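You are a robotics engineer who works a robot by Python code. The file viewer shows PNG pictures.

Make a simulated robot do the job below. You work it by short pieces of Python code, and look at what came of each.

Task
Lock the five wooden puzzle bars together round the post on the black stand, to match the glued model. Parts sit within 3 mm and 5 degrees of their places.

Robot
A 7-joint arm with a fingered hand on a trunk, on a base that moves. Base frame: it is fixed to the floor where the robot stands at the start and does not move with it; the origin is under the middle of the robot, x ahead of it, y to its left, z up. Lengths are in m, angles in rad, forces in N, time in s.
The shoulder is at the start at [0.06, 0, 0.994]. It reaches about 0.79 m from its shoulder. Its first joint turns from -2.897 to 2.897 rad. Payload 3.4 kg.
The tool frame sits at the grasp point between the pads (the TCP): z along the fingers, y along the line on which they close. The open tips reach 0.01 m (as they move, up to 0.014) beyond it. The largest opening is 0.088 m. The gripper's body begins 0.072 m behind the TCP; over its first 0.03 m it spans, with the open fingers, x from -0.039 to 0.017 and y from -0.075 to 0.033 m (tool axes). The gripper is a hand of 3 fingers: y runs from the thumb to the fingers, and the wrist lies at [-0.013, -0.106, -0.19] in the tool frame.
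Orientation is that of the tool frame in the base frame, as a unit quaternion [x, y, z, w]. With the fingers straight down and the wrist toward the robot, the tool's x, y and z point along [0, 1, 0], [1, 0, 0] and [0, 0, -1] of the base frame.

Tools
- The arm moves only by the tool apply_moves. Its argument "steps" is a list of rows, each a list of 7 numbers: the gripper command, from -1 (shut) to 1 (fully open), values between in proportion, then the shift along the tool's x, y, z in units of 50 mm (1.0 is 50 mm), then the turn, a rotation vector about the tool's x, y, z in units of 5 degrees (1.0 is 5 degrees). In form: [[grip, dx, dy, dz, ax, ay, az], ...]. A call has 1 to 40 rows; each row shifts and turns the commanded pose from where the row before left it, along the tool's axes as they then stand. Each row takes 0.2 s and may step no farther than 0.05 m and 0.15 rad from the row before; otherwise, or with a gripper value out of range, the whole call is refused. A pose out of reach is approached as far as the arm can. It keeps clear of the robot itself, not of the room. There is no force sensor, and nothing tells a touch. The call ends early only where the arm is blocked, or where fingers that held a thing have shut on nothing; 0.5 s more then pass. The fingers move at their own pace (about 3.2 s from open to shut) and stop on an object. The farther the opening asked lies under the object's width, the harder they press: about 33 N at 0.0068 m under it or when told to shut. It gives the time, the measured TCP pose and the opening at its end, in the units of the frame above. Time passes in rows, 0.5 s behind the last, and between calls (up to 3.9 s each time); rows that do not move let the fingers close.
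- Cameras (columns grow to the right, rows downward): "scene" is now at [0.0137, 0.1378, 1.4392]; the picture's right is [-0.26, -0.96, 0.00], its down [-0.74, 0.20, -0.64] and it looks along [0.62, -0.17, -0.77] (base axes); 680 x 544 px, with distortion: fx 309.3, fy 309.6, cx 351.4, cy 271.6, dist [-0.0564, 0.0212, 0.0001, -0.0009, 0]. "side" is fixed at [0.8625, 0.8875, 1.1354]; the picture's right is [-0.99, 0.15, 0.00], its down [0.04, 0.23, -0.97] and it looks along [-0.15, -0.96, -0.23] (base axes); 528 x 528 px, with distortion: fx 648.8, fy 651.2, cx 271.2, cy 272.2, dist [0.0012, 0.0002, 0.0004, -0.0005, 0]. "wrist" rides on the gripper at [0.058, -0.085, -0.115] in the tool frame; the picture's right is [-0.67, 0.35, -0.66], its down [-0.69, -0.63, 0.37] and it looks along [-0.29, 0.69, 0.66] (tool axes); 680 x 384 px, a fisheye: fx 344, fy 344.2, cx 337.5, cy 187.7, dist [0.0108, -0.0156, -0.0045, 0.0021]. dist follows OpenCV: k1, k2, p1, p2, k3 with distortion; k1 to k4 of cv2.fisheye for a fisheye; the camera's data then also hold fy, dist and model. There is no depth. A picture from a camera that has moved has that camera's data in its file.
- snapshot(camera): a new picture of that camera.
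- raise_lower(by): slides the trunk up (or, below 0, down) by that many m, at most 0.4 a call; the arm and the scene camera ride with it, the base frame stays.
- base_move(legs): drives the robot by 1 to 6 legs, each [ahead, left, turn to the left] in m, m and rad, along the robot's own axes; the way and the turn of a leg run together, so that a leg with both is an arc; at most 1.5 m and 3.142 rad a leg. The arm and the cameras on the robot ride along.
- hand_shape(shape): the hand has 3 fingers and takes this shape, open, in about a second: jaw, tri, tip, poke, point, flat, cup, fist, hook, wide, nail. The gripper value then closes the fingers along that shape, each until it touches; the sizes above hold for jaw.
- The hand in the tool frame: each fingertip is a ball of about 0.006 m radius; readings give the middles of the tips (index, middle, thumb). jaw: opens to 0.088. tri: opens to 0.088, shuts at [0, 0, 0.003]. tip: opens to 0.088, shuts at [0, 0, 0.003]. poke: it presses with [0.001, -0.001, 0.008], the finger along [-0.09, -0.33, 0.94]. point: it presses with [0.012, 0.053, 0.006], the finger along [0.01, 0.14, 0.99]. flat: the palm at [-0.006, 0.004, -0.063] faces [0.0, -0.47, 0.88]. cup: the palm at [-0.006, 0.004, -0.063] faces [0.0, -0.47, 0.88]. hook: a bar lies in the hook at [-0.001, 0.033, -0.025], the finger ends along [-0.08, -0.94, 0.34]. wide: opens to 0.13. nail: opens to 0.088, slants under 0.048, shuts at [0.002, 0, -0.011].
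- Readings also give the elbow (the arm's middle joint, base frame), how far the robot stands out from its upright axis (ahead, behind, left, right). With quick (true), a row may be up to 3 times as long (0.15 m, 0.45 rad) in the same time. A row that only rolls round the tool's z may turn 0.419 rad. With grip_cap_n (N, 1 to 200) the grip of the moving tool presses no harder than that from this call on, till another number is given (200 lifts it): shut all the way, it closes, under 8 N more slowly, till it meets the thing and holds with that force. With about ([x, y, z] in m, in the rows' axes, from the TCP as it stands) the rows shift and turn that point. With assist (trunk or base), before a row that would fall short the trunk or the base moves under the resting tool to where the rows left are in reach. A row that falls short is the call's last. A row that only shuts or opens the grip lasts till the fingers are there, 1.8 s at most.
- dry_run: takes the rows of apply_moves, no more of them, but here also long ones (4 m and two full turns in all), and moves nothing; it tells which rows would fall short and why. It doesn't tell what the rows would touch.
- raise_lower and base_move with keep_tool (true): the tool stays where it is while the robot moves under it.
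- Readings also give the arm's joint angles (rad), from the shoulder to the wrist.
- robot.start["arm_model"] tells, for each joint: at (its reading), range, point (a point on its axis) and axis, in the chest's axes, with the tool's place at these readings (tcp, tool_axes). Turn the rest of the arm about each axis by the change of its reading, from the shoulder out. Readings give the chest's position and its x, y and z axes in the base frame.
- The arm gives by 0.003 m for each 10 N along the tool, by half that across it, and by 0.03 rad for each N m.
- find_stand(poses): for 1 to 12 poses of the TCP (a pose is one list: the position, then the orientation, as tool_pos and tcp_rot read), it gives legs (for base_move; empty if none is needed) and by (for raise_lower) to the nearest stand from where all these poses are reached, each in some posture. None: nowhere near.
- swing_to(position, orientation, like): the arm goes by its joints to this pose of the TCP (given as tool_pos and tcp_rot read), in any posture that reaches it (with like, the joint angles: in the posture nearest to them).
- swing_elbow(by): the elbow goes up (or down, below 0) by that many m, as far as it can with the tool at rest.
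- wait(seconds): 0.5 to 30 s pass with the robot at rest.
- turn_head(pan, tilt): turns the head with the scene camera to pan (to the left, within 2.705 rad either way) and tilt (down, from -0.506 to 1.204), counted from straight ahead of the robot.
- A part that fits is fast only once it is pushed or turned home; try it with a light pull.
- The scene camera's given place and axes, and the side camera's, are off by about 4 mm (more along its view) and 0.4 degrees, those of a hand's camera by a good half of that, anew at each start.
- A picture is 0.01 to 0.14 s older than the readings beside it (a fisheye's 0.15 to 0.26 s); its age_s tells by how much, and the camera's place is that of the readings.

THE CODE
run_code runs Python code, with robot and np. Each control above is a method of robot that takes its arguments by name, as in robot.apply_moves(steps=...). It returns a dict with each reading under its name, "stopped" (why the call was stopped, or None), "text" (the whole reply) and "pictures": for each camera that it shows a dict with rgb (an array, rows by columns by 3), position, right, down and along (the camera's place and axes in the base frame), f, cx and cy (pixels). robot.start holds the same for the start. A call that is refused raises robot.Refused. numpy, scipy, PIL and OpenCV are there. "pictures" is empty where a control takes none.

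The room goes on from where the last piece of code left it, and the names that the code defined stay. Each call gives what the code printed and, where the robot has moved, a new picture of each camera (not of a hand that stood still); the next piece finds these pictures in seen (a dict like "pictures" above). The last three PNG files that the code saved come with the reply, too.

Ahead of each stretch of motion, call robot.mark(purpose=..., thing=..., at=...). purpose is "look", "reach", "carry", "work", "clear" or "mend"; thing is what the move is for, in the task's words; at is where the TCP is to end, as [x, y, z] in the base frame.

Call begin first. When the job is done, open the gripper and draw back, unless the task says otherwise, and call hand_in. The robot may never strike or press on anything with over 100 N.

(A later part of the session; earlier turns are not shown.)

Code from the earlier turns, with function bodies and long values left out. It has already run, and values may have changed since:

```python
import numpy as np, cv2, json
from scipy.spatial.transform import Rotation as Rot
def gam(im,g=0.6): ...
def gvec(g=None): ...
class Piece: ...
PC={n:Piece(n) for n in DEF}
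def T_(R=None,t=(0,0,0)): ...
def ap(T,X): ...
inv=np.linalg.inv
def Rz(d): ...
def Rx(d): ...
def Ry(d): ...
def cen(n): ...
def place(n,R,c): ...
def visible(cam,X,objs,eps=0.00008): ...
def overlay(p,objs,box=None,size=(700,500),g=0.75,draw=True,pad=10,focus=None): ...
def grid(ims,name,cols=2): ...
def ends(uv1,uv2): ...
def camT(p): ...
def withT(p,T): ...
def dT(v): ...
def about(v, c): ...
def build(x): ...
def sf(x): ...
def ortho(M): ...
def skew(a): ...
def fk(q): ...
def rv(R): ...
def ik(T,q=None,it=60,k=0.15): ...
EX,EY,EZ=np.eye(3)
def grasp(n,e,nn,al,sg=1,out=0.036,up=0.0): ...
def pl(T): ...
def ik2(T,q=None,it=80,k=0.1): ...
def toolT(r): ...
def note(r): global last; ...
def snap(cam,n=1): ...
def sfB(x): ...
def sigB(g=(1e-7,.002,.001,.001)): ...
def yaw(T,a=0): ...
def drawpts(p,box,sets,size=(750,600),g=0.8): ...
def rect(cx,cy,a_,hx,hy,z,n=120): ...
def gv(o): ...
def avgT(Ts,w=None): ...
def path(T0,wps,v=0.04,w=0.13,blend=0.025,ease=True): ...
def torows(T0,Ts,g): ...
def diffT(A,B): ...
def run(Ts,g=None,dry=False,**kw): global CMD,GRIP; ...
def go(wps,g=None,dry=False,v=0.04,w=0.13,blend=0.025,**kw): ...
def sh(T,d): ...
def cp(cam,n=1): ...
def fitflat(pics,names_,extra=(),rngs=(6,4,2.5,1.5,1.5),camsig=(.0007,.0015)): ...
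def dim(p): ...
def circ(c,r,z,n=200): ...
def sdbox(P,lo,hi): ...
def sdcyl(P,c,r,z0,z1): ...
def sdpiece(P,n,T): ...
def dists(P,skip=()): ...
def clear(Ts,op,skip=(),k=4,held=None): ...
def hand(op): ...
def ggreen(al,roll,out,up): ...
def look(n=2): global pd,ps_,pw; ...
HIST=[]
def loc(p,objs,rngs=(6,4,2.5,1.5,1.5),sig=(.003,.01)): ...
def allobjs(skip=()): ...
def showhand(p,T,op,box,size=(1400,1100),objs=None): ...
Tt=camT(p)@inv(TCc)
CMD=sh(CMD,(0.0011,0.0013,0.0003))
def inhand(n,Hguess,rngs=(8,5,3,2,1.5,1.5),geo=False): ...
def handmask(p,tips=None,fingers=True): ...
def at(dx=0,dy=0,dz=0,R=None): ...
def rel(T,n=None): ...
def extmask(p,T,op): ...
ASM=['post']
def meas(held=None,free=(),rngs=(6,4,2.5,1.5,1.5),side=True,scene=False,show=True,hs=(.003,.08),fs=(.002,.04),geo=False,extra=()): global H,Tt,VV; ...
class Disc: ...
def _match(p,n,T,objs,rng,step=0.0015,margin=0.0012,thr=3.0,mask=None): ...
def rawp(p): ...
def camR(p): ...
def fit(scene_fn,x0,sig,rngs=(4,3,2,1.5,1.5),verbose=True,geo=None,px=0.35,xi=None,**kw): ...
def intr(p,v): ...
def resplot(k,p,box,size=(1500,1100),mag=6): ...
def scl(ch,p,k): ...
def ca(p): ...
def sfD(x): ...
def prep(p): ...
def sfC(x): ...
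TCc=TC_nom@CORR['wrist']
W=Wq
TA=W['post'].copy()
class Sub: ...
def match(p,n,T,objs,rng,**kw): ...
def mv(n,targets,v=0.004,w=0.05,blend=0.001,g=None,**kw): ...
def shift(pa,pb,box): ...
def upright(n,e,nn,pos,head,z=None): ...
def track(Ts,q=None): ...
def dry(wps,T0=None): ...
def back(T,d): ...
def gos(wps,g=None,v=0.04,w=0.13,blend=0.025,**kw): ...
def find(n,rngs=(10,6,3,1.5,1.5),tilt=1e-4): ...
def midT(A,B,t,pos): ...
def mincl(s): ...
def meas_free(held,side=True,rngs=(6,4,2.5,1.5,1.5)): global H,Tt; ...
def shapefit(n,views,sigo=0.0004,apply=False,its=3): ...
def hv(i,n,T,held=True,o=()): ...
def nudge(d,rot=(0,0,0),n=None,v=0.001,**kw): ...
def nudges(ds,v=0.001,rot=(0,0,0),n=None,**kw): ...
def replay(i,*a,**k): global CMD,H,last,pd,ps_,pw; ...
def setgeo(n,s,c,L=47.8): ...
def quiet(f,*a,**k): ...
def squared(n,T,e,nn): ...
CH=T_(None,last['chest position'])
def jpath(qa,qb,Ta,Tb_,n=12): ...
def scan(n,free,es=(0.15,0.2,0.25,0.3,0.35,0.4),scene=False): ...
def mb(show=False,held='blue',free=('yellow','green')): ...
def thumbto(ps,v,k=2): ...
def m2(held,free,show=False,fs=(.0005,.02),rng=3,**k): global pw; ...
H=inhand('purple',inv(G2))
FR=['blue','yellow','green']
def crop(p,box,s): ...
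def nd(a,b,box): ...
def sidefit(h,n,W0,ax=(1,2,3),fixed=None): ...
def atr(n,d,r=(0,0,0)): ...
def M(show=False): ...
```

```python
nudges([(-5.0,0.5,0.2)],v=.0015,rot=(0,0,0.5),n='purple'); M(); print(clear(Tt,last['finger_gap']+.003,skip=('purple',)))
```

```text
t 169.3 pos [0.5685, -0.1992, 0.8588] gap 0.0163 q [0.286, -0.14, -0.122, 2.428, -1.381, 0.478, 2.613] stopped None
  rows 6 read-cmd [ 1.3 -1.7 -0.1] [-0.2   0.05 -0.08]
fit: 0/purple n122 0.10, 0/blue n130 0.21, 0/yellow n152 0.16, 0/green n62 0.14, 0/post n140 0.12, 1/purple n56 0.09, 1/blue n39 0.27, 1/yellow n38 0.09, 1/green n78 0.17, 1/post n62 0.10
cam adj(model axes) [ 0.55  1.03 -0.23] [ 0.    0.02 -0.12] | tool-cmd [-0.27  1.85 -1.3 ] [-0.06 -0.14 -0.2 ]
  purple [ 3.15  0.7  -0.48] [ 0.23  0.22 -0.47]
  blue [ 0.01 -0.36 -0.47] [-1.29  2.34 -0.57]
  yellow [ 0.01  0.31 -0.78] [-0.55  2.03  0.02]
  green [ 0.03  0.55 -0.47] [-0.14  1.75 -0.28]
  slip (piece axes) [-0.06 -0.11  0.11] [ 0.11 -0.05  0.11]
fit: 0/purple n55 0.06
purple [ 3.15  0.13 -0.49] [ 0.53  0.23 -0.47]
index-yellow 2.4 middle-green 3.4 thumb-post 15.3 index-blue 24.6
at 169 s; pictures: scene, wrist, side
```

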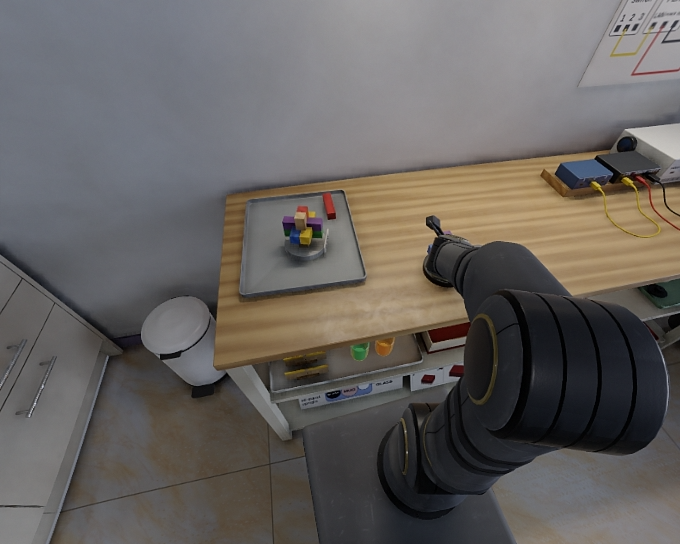

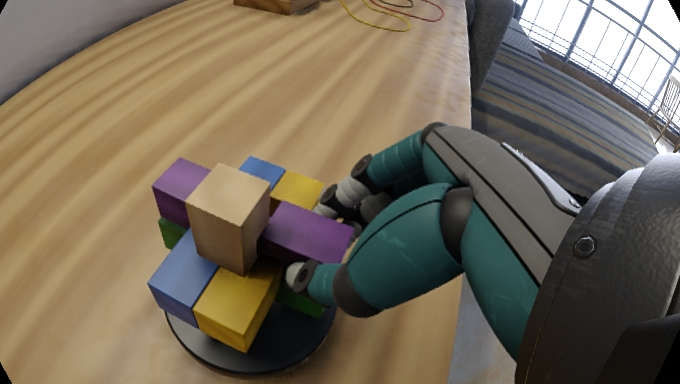

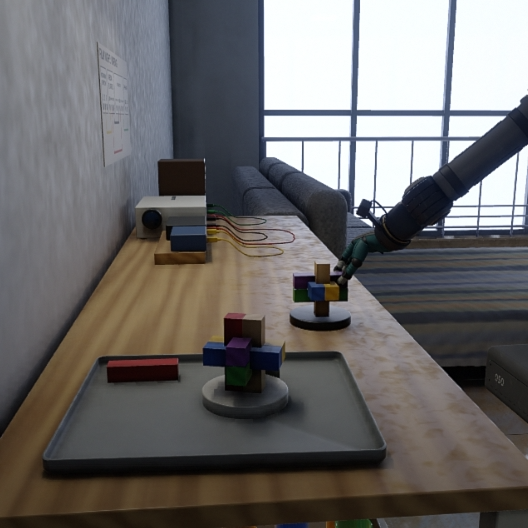

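```python
robot.mark(purpose="work",thing="purple puzzle bar",at=[float(v) for v in (at(0,0,0)@inv(H))[:3,3]])
nudges([(-3.6,-0.1,0.3)],v=.0012,rot=(0,0,0.4),n='purple'); M(True); print(clear(Tt,last['finger_gap']+.003,skip=('purple',)))
```

```text
t 170.7 pos [0.5672, -0.1952, 0.8597] gap 0.0163 q [0.283, -0.148, -0.119, 2.435, -1.379, 0.48, 2.611] stopped None
  rows 5 read-cmd [-0.1 -1.   0.5] [-0.19  0.05 -0.12]
fit: 0/purple n111 0.12, 0/blue n129 0.23, 0/yellow n149 0.12, 0/green n52 0.21, 0/post n140 0.11, 1/purple n49 0.29, 1/blue n39 0.44, 1/yellow n38 0.08, 1/green n80 0.13, 1/post n63 0.09
cam adj(model axes) [ 0.39  0.5  -0.48] [-0.11  0.1  -0.08] | tool-cmd [-0.39  1.66 -1.22] [-0.13 -0.14 -0.27]
  purple [ 0.22  0.36 -0.34] [-0.72  0.62 -1.54]
  blue [-0.02 -0.23 -0.23] [1.49 2.46 0.14]
  yellow [ 0.04  0.3  -0.87] [-0.6   2.07 -0.07]
  green [ 0.21  0.65 -0.39] [ 0.26  2.43 -0.55]
  slip (piece axes) [ 0.72 -0.05 -0.2 ] [-0.88  0.39 -1.4 ]
fit: 0/purple n58 0.07
purple [ 0.22 -0.11  0.02] [-0.22  0.63 -1.54]
middle-green 2.2 index-yellow 2.8 thumb-post 15.7 index-blue 25.7
at 171 s; pictures: scene, wrist, side, a.png
```

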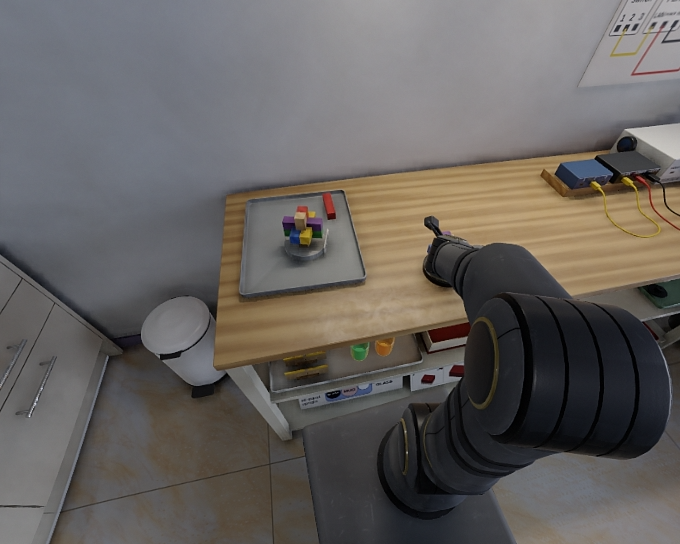

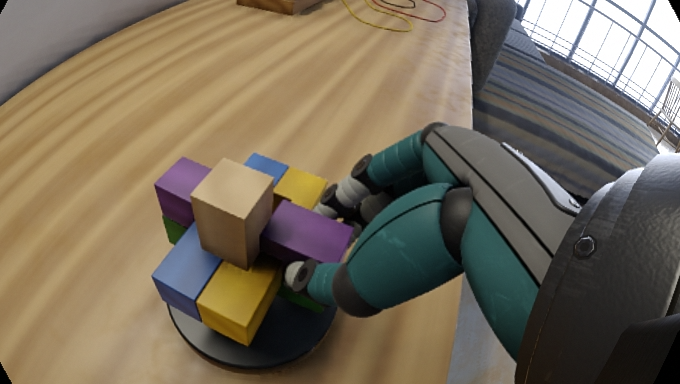

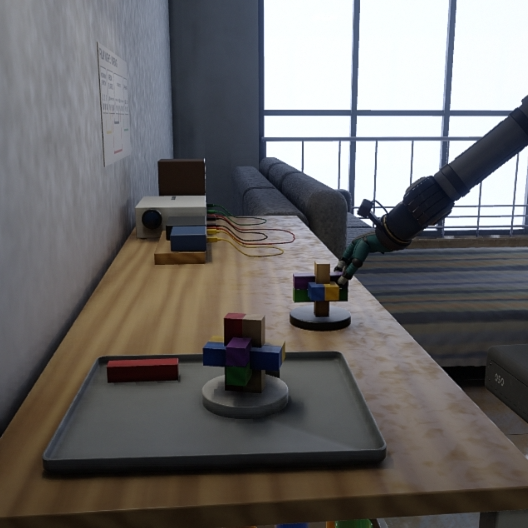

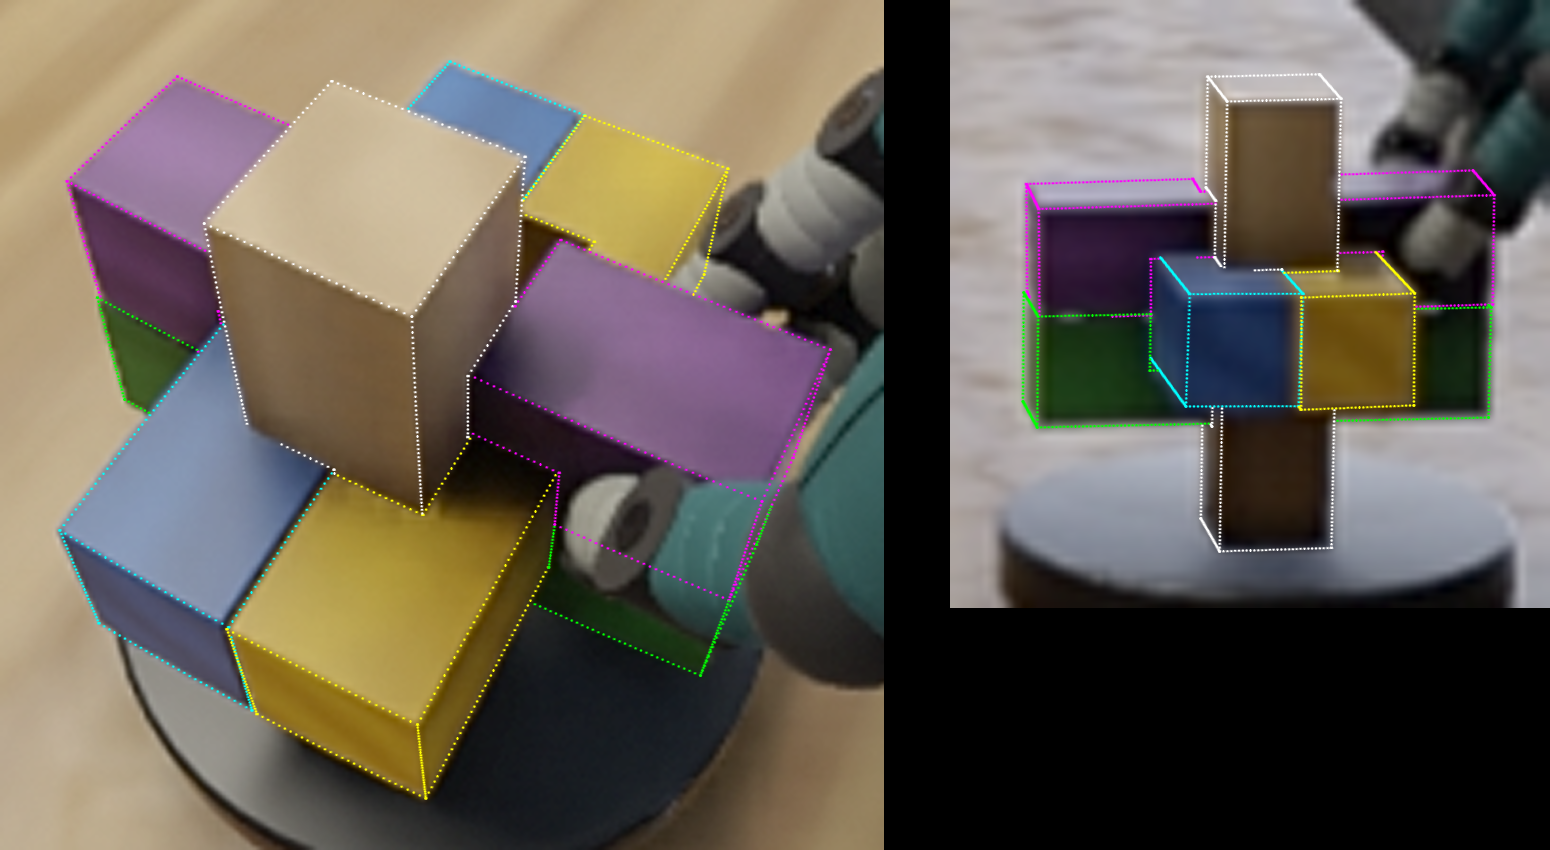

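```python
nudges([(-0.8,0.2,0.0)],v=.001,rot=(0,0,1.7),n='purple'); M(True); print(clear(Tt,last['finger_gap']+.003,skip=('purple',)))
```

```text
t 171.3 pos [0.5674, -0.1952, 0.8594] gap 0.0163 q [0.29, -0.154, -0.126, 2.44, -1.396, 0.452, 2.601] stopped None
  rows 2 read-cmd [-0.1 -0.7  0.2] [-0.29 -0.02 -0.29]
fit: 0/purple n120 0.12, 0/blue n126 0.15, 0/yellow n149 0.13, 0/green n40 0.15, 0/post n139 0.11, 1/purple n57 0.19, 1/blue n38 0.47, 1/yellow n38 0.11, 1/green n78 0.14, 1/post n59 0.10
cam adj(model axes) [-0.09 -0.63 -0.93] [-0.15  0.   -0.07] | tool-cmd [-0.2   1.75 -1.42] [-0.09 -0.2  -0.49]
  purple [-0.29  0.54  0.07] [-0.55  0.85 -0.41]
  blue [ 0.05  0.02 -0.22] [2.52 2.41 0.2 ]
  yellow [ 0.08  0.31 -0.82] [-0.71  1.96 -0.04]
  green [ 0.17  0.57 -0.55] [ 0.05  2.01 -0.37]
  slip (piece axes) [-0.09 -0.13  0.58] [ 0.13  0.29 -0.35]
fit: 0/purple n59 0.09
purple [-0.29  0.28 -0.1 ] [ 0.41  0.85 -0.4 ]
index-yellow 2.1 middle-green 2.2 thumb-post 15.9 index-blue 25.1
at 171 s; pictures: scene, wrist, side, a.png
```

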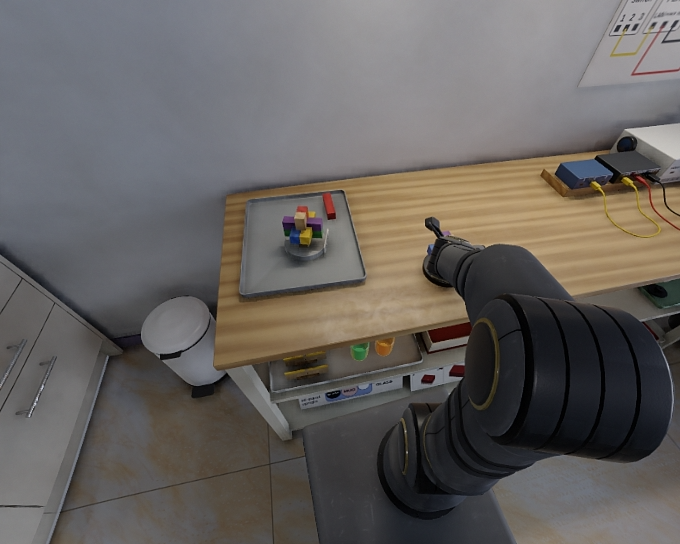

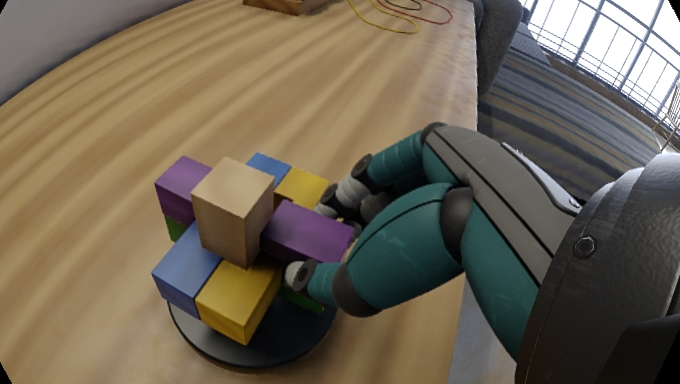

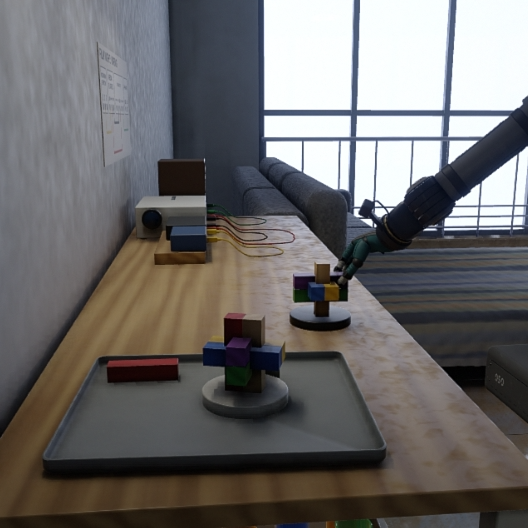

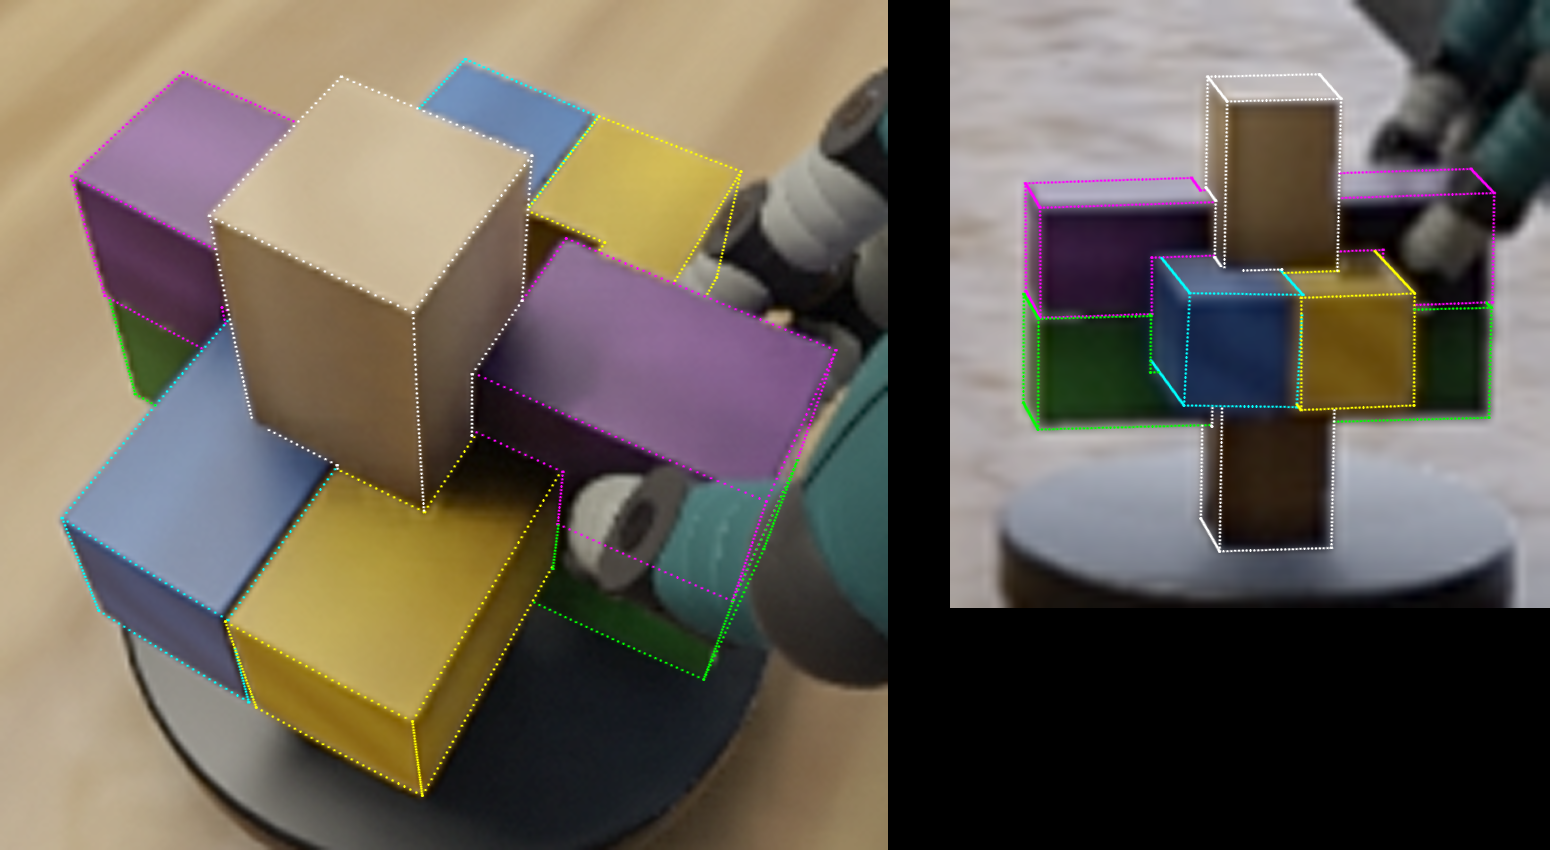

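```python
for op in (.022,.026,.033): print(op,clear(Tt,op,skip=('purple',)))
robot.mark(purpose="clear",thing="purple puzzle bar",at=[float(v) for v in back(CMD,.04)[:3,3]])
run([CMD]*4,[gv(.018),gv(.0215),gv(.025),gv(.033)])
ASM.append('purple'); look(3); m2(None,['purple']+FR,True)
print((ap(inv(TA)@Tt,last['fingertips'])*1000).round(1))
```

```text
0.022 index-yellow 2.2 middle-green 2.9 thumb-post 15.8 index-blue 24.7
0.026 index-yellow 2.2 middle-green 4.1 thumb-post 15.8 index-blue 24.3
0.033 index-yellow 2.4 middle-green 6.7 thumb-post 15.8 index-blue 23.8
t 173.1 pos [0.5677, -0.1948, 0.8595] gap 0.0303 q [0.29, -0.154, -0.126, 2.442, -1.398, 0.45, 2.601] stopped None
  rows 4 read-cmd [ 0.2 -0.3  0.3] [-0.07  0.08 -0.22]
fit: 0/purple n111 0.10, 0/blue n120 0.16, 0/yellow n146 0.13, 0/green n28 0.12, 0/post n143 0.12, 1/purple n49 0.19, 1/blue n37 0.36, 1/yellow n38 0.10, 1/green n76 0.08, 1/post n58 0.09
cam adj(model axes) [-0.06  0.04 -0.19] [ 0.2   0.04 -0.14] | tool-cmd [-0.51  2.12 -1.52] [ 0.07 -0.17  0.3 ]
  purple [-0.    0.27 -0.52] [-0.43  1.59 -1.71]
  blue [ 0.1   0.16 -0.36] [2.55 2.45 0.18]
  yellow [ 0.09  0.46 -0.91] [-0.52  2.1  -0.  ]
  green [ 0.22  0.43 -0.53] [0.37 1.71 0.09]
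[[ 21.  -28.4  14.6]
 [ 22.1 -40.4   6.3]
 [-24.1 -34.3  12.5]]
at 173 s; pictures: scene, wrist, side, a.png
```

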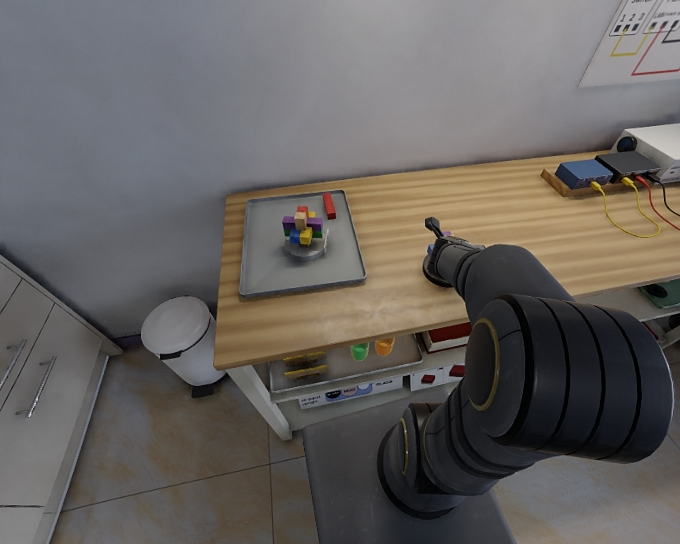

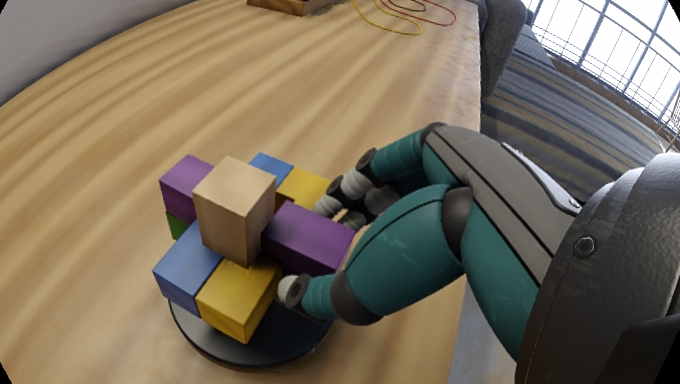

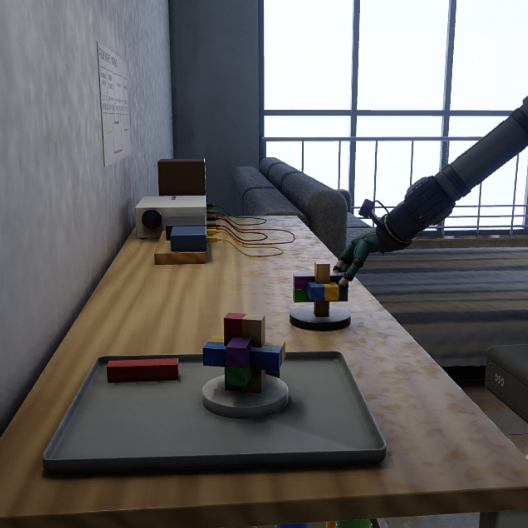

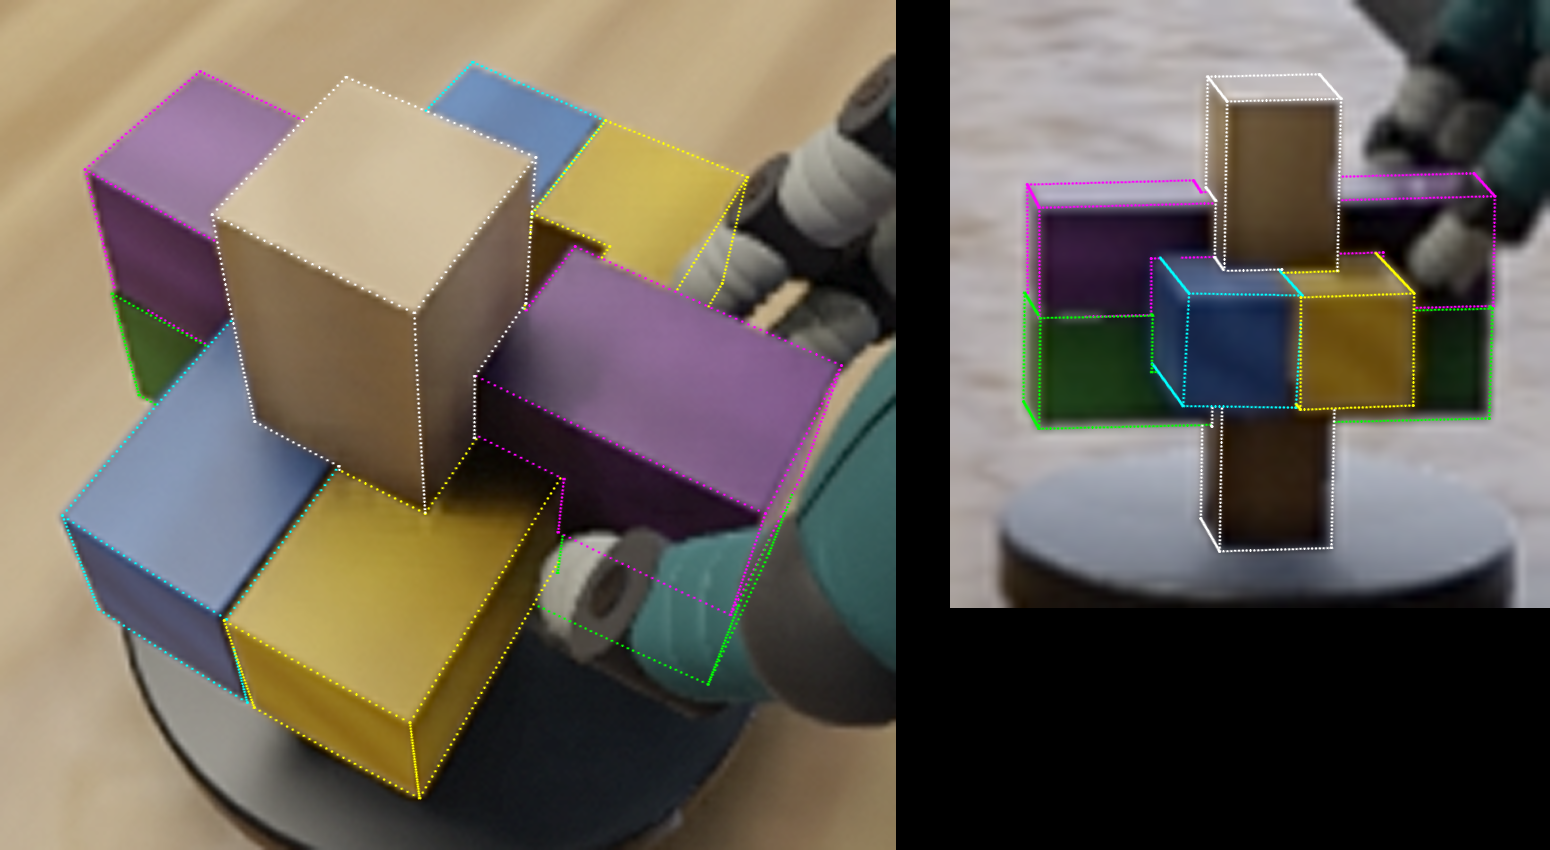

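```python
print(W['red'].round(3), ap(W['red'],cen('red')))
for al in (30,40,50,60):
    G=grasp('red',EZ,EX,al,-1,up=.002); Tg=W['red']@G; Tf=at(0,0,0)@G
    print(al,Tg[:3,3].round(3),'z',Tg[:3,2].round(2),'y',Tg[:3,1].round(2),clear(Tg,.036,skip=('red',)),'| final z',Tf[:3,2].round(2),'y',Tf[:3,1].round(2),clear(Tf,.021,skip=('red',)),'|',clear(Tf,.033,skip=('red',)))
```

```text
[[ 0.     0.057 -0.998  0.909]
 [ 0.     0.998  0.057  0.03 ]
 [ 1.     0.     0.     0.782]
 [ 0.     0.     0.     1.   ]] [0.9088 0.03   0.7942]
30 [0.87  0.032 0.798] z [ 0.5  -0.03 -0.87] y [0.06 1.   0.  ] index-floor 3.7 thumb-rim 14.4 palm-model 19.8 index-mstand 35.2 | final z [ 0.04  0.86 -0.5 ] y [ 1.   -0.05  0.  ] middle-purple 0.9 index-post 5.5 middle-blue 11.5 thumb-yellow 19.8 | middle-purple 0.9 index-post 9.1 middle-blue 11.3 thumb-yellow 19.7
40 [0.87  0.032 0.798] z [ 0.64 -0.04 -0.77] y [0.06 1.   0.  ] index-floor 2.6 thumb-rim 13.5 index-model 14.9 index-mstand 30.5 | final z [ 0.04  0.77 -0.64] y [ 1.   -0.05  0.  ] middle-purple 2.1 index-post 4.6 middle-blue 12.2 thumb-yellow 19.7 | middle-purple 2.0 index-post 8.4 middle-blue 11.9 thumb-yellow 19.7
50 [0.87  0.032 0.797] z [ 0.76 -0.04 -0.64] y [0.06 1.   0.  ] index-floor 1.7 thumb-rim 12.4 index-model 12.5 palm-sign 20.7 | final z [ 0.03  0.64 -0.77] y [ 1.   -0.05  0.  ] middle-purple 3.4 index-post 3.7 middle-blue 13.0 thumb-yellow 19.7 | middle-purple 3.3 index-post 7.8 middle-blue 12.7 thumb-yellow 19.6
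60 [0.87  0.032 0.796] z [ 0.86 -0.05 -0.5 ] y [0.06 1.   0.  ] index-floor 0.9 palm-sign 7.9 middle-model 10.6 thumb-rim 11.4 | final z [ 0.03  0.5  -0.87] y [ 1.   -0.05  0.  ] index-post 3.1 middle-purple 4.7 middle-blue 14.0 thumb-yellow 19.6 | middle-purple 4.6 index-post 7.3 middle-blue 13.7 thumb-yellow 19.6
at 173 s; pictures: none, as the robot has not moved
```

```python
setgeo('red',.35,.35,47.65)
pb=HIST[-2]['w']; ims=[]
for al in (35,45,55,62):
    G=grasp('red',EZ,EX,al,-1,out=.037,up=.003); Tf=at(0,0,74)@G
    p=withT(pb,Tf@TCc); p=dict(p); im=p['rgb'].copy().astype(float); m=handmask(pb)
    ims.append(overlay(p,[('red',at(0,0,74))]+[(n,W[n]) for n in ASM],box=(150,130,500,384),size=(760,560)))
    print(al,clear(W['red']@G,.036,skip=('red',)),'|',clear(at(0,0,0)@G,.021,skip=('red',)))
    for T in (W['red']@G,Tf,at(0,0,0)@G):
        q,e=ik(inv(CH)@T,np.array([0,.3,0,1.8,0,0.3,0.5])); print('   ',q.round(2),round(e,4))
grid(ims,'a.png',2)
```

```text
35 index-floor 4.1 thumb-rim 14.5 index-model 16.7 index-mstand 32.5 | middle-purple 2.9 index-post 5.9 middle-blue 12.9 middle-yellow 20.8
    [ 0.62  1.26  1.12  0.93 -0.35  0.82 -1.85] 0.0
    [ 1.37  0.61  0.55  1.37  0.8   1.43 -0.69] 0.0
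    [ 1.4   0.73  0.58  1.46  0.74  1.3  -0.82] 0.0
45 index-floor 3.1 index-model 13.1 thumb-rim 13.5 palm-sign 27.5 | middle-purple 4.1 index-post 5.0 middle-blue 13.6 thumb-yellow 20.8
    [ 0.78  1.32  1.28  1.18 -0.55  0.59 -1.87] 0.0
    [ 1.27  0.49  0.43  1.42  0.79  1.38 -0.77] 0.0
    [ 1.33  0.6   0.49  1.53  0.75  1.23 -0.9 ] 0.0
55 index-floor 2.2 middle-model 11.9 thumb-rim 12.3 palm-sign 14.4 | index-post 4.2 middle-purple 5.4 middle-blue 14.5 thumb-yellow 20.7
    [ 0.89  1.42  1.37  1.34 -0.74  0.41 -1.89] 0.0
    [ 1.17  0.38  0.31  1.48  0.78  1.3  -0.84] 0.0
    [ 1.24  0.47  0.4   1.61  0.76  1.14 -0.98] 0.0
62 cam-floor 0.0 palm-sign 5.4 middle-model 9.8 thumb-rim 11.6 | index-post 3.8 middle-purple 6.4 middle-blue 15.2 thumb-yellow 20.6
    [ 0.28  0.85  0.15  1.42 -1.48 -0.7  -0.33] 0.0
    [ 1.08  0.31  0.23  1.52  0.75  1.24 -0.88] 0.0
    [ 1.17  0.39  0.33  1.67  0.76  1.07 -1.02] 0.0
at 173 s; pictures: a.png
```

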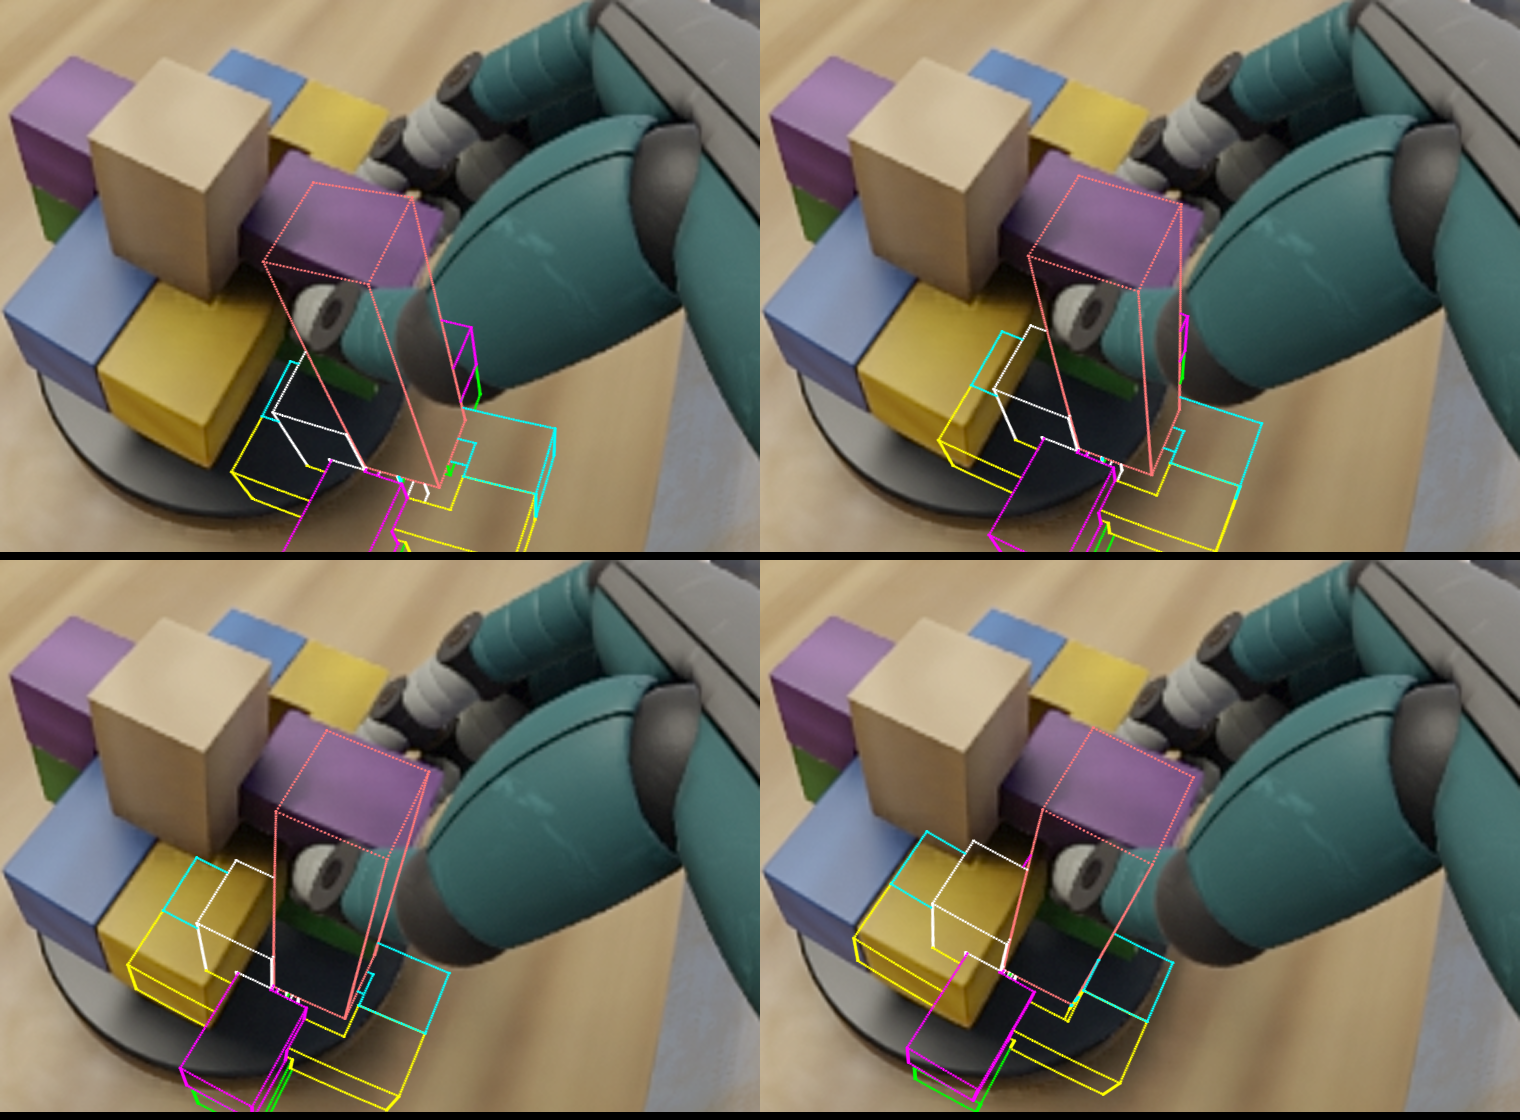

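```python
G=grasp('red',EZ,EX,43,-1,out=.037,up=.003); Tg=W['red']@G
Tpre=sh(back(Tg,.02),np.array([0,-.004,.022]))
Rn=np.array([[0,1,0],[1,0,0],[0,0,-1.]]).T
Rm=Rot.from_rotvec([0,-0.45,0]).as_matrix()@Rn
w0=back(CMD,.045)
Tmid=T_(Rm,np.array([0.68,-0.10,0.965]))
w1=midT(w0,Tmid,0.25,np.array([0.54,-0.175,0.945]))
w2=midT(Tmid,Tpre,0.85,np.array([0.82,0.0,0.90]))
wps=[w0,w1,Tmid,w2,Tpre]
Ts=path(CMD,wps)
print(len(Ts))
off=Tt@inv(CMD)
for i in range(0,len(Ts),3): print(i,Ts[i][:3,3].round(3),clear([ (off if i<6 else np.eye(4))@T for T in Ts[i:i+3]],.034,k=3))
go(wps,gv(.036),dry=True)
dry(wps+[Tg,sh(Tg,np.array([-.02,-.02,.08])),at(30,20,130)@G,at(0,0,80)@G,at(0,0,0)@G])
```

```text
27
0 [ 0.557 -0.194  0.876] middle-purple 6.1 middle-green 20.3 thumb-yellow 21.2
3 [ 0.541 -0.179  0.933] index-post 53.4 middle-purple 55.8 middle-yellow 76.5
6 [ 0.573 -0.157  0.95 ] middle-post 53.8 middle-purple 76.6 thumb-yellow 81.0
9 [ 0.617 -0.134  0.956] thumb-post 66.9 thumb-yellow 86.1 thumb-blue 86.2
12 [ 0.662 -0.11   0.962] thumb-post 85.5 thumb-blue 96.8 thumb-yellow 102.4
15 [ 0.704 -0.083  0.954] thumb-post 109.5 thumb-blue 111.3 thumb-purple 122.4
18 [ 0.745 -0.053  0.935] index-model 95.5 cam-post 116.4 thumb-rim 116.6
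21 [ 0.786 -0.024  0.916] index-model 66.0 index-sign 91.8 thumb-rim 95.2
24 [0.829 0.007 0.883] index-model 15.0 index-red 19.4 thumb-rim 35.9
27 rows: every row is in reach
fingertips at the last pose, as now bent (base frame): [[0.857, 0.049, 0.828], [0.868, 0.05, 0.838], [0.858, 0.004, 0.833]]
every row is in reach
at 173 s; pictures: scene, wrist, side
```

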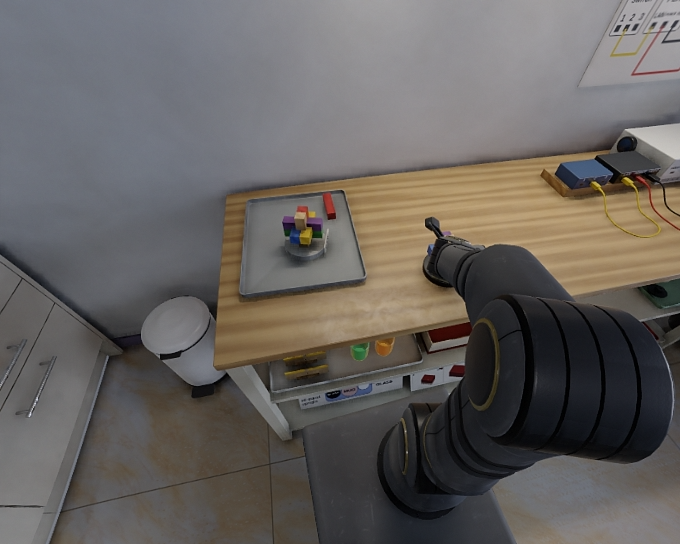

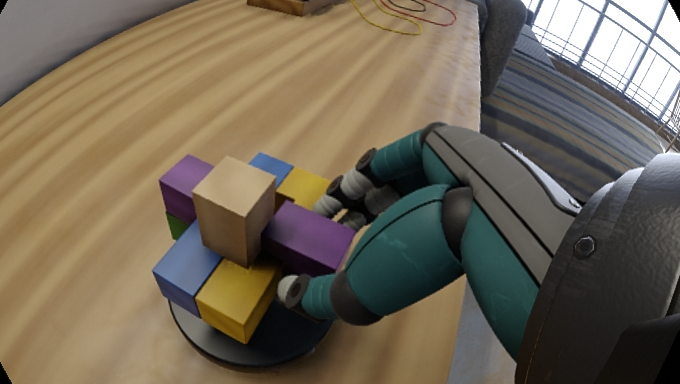

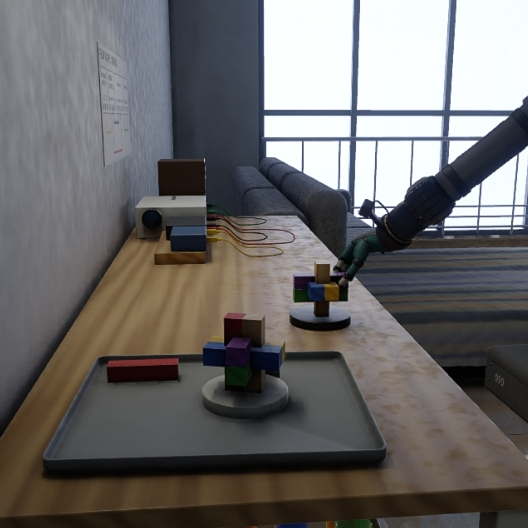

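```python
go([w0],v=.02)
look(3); m2(None,['purple']+FR,False)
Tpre=sh(back(Tg,.02),np.array([0,-.010,.022]))
w2=midT(Tmid,Tpre,0.88,np.array([0.815,-0.015,0.895]))
wps=[w1,Tmid,w2,Tpre]
print(clear(path(CMD,wps)[3:],.036,k=5))
robot.mark(purpose="reach",thing="red puzzle bar",at=[float(v) for v in Tg[:3,3]])
gos(wps,gv(.036))
look(); Tr=find('red')
```

```text
t 174.4 pos [0.5427, -0.1935, 0.8964] gap 0.0302 q [0.258, -0.346, -0.176, 2.468, -1.145, 0.513, 2.272] stopped None
  rows 4 read-cmd [ 0.2 -0.6 -0.2] [-0.07  0.08 -0.22]
fit: 0/purple n148 0.14, 0/blue n129 0.16, 0/yellow n203 0.16, 0/green n54 0.10, 0/post n141 0.11, 1/purple n83 0.20, 1/blue n37 0.36, 1/yellow n39 0.11, 1/green n82 0.10, 1/post n73 0.09
cam adj(model axes) [-0.14 -0.04  0.1 ] [-0.05 -0.06 -0.09] | tool-cmd [-0.54  2.63 -1.92] [-0.02 -0.29  0.21]
  purple [ 0.09  0.35 -0.7 ] [-0.4   1.77 -1.78]
  blue [ 0.19  0.09 -0.3 ] [3.09 2.33 0.03]
  yellow [ 0.03  0.33 -0.82] [-0.66  2.02 -0.07]
  green [ 0.35  0.58 -0.57] [ 0.34  1.96 -0.17]
index-red 18.2 index-model 20.3 thumb-rim 33.0 index-floor 39.9 index-sign 48.4
t 180.3 pos [0.857, 0.0211, 0.8341] gap 0.0339 q [-2.314, -1.3, -1.752, 1.175, -0.658, 0.707, -1.752] stopped None
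  rows 27 read-cmd [ 1.9 -2.  -0.9] [ 0.21 -0.08 -0.12]
fit: 0/red n199 0.11
shift [-3.33 -0.26  1.34] [-0.05 -0.04  0.06]
at 180 s; pictures: scene, wrist, side, a.png
```

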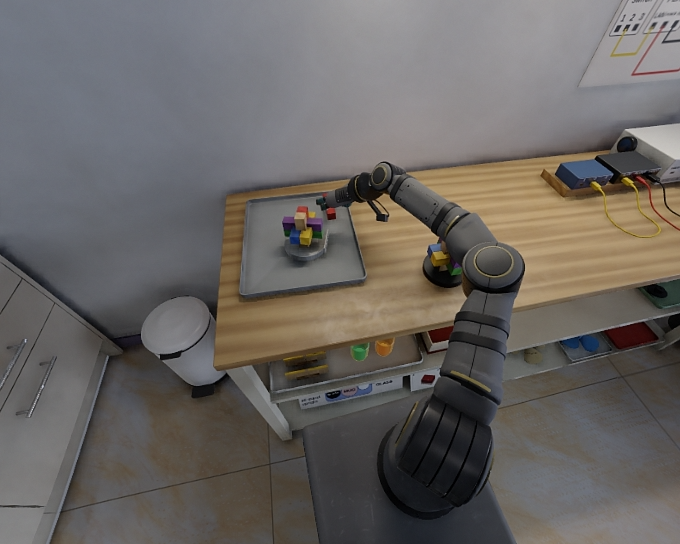

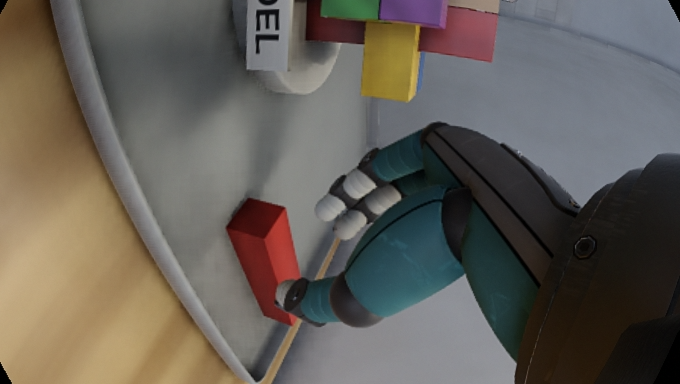

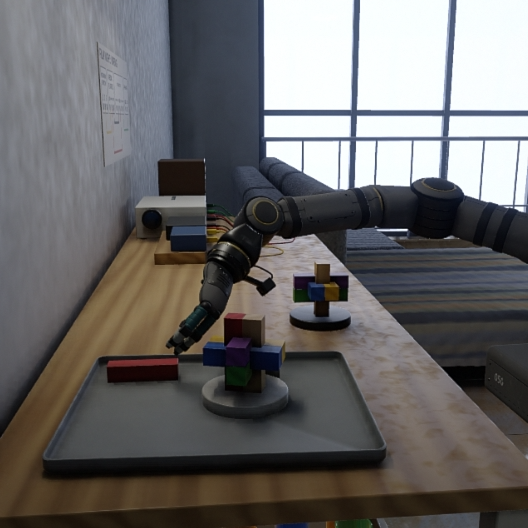

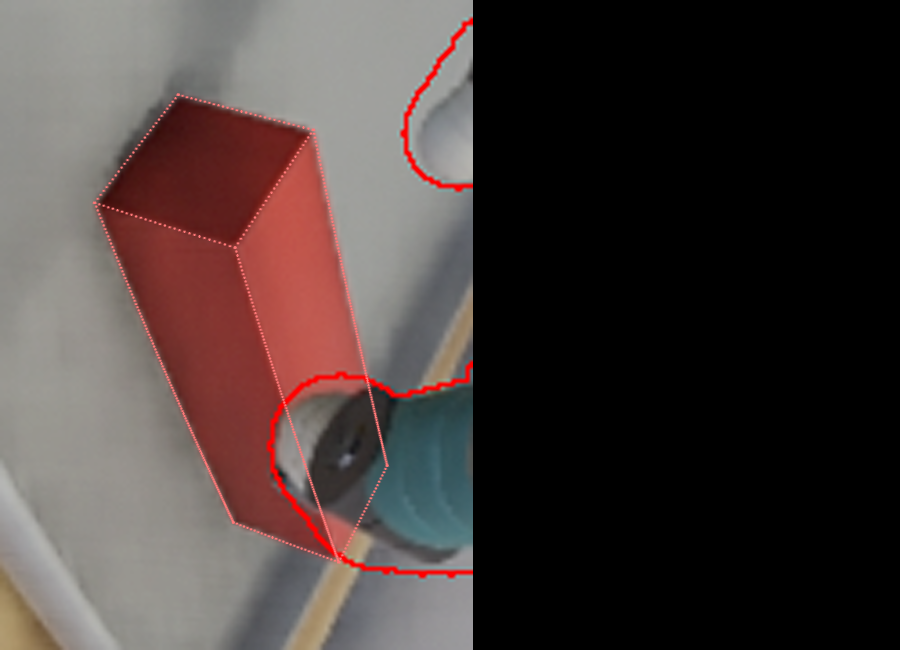

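```python
print(last['text'])
qn=np.array(last['joint angles']) if 'joint angles' in last else None
print([k for k in last.keys()])
```

```text
t: 180.3
tool_pos: [0.857, 0.0211, 0.8341]
tcp_rot: [0.028, 0.93, -0.009, 0.367]
finger_gap: 0.0339
shape: jaw
fingertips: [[0.0051, 0.0246, 0.0043], [-0.0098, 0.0238, 0.0047], [-0.0001, -0.0245, 0.0026]]
joint angles: [-2.314, -1.3, -1.752, 1.175, -0.658, 0.707, -1.752]
elbow: [0.428, -0.1425, 0.9886]
joints allow a turn about the tool's z of: [3.491, -0.873]
trunk travel left (down, up): [-0.397, 0.193]
robot x, y, heading: [0.1707, 0.0209, 0.002]
stands out: [0.709, 0.264, 0.252, 0.252]
chest position: [0.1698, 0.0206, 0.9245]
chest axes: [[1.0, 0.0014, -0.0001], [-0.0014, 1.0, -0.0002], [0.0001, 0.0002, 1.0]]
head pan, tilt: [-0.267, 0.874]
['stopped', 'text', 't', 'tool_pos', 'tcp_rot', 'finger_gap', 'shape', 'fingertips', 'joint angles', 'elbow', "joints allow a turn about the tool's z of", 'trunk travel left (down, up)', 'robot x, y, heading', 'stands out', 'chest position', 'chest axes', 'head pan, tilt', 'pictures']
at 180 s; pictures: none, as the robot has not moved
```

```python
def armcl(q):
    F,ps,ax=fk(q); P=ap(CH,np.vstack([ps,F[:3,3]])); best=[]
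    top=np.vstack([ap(W[n],PC[n].samples(0.006,0)[0]@gvec()) for n in ASM])
    for a,b in zip(P[:-1],P[1:]):
        L=a+np.linspace(0,1,30)[:,None]*(b-a); best.append(np.linalg.norm(L[:,None]-top[None],axis=2).min())
    return (np.array(best)*1000).round(0),P
c,P=armcl(qn); print(c); print(P.round(3))
Tg=Tr@G
q=qn.copy()
for k_ in (0,0.15):
    q,e=ik(inv(CH)@Tg,qn,k=k_); c,P=armcl(q); print(k_,q.round(2),e,c,P[3].round(3),P[5].round(3))
```

```text
[385. 323. 184. 124. 111. 175. 201.]
[[ 0.231  0.021  0.772]
 [ 0.231  0.021  0.925]
 [ 0.282 -0.035  0.946]
 [ 0.427 -0.142  0.988]
 [ 0.532 -0.143  0.993]
 [ 0.733 -0.077  0.981]
 [ 0.773 -0.038  0.94 ]
 [ 0.859  0.022  0.834]]
0 [-2.35 -1.36 -1.79  1.16 -0.68  0.66 -1.78] 1.3296113826188072e-16 [385. 320. 168. 103.  92. 165. 201.] [ 0.436 -0.137  0.972] [ 0.739 -0.067  0.947]
0.15 [-2.36 -1.35 -1.8   1.16 -0.66  0.65 -1.79] 1.313179853377679e-16 [385. 320. 169. 104.  93. 165. 201.] [ 0.436 -0.137  0.973] [ 0.739 -0.067  0.947]
at 180 s; pictures: none, as the robot has not moved
```

```python
offc=W['red']@inv(Tr)
wps=[sh(back(Tg,.010),np.array([0,0,.014])),Tg]
print(clear([offc@T for T in path(CMD,wps,v=.004,blend=.006)],.036,k=4))
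gos(wps,v=.012,blend=.006)
look(); Tr=find('red'); print('tips on piece',((ap(inv(Tr)@CMD,last['fingertips'])-cen('red'))*1000).round(1).tolist()); print(armcl(np.array(last['joint angles']))[0])
```

```text
index-floor 3.3 index-red 6.3 index-model 12.2 thumb-rim 13.7
t 181.8 pos [0.8674, 0.0302, 0.7988] gap 0.0339 q [-2.372, -1.339, -1.829, 1.134, -0.604, 0.646, -1.817] stopped None
  rows 6 read-cmd [ 2.  -1.8 -0.9] [ 0.37 -0.04 -0.14]
fit: 0/red n130 0.15
shift [-2.99 -0.51  0.44] [-0.35 -0.02  0.25]
tips on piece [[-1.4, 25.0, 41.2], [8.4, 24.1, 30.0], [3.1, -24.2, 38.7]]
[385. 320. 170. 105.  94. 166. 202.]
at 182 s; pictures: scene, wrist, side, a.png
```

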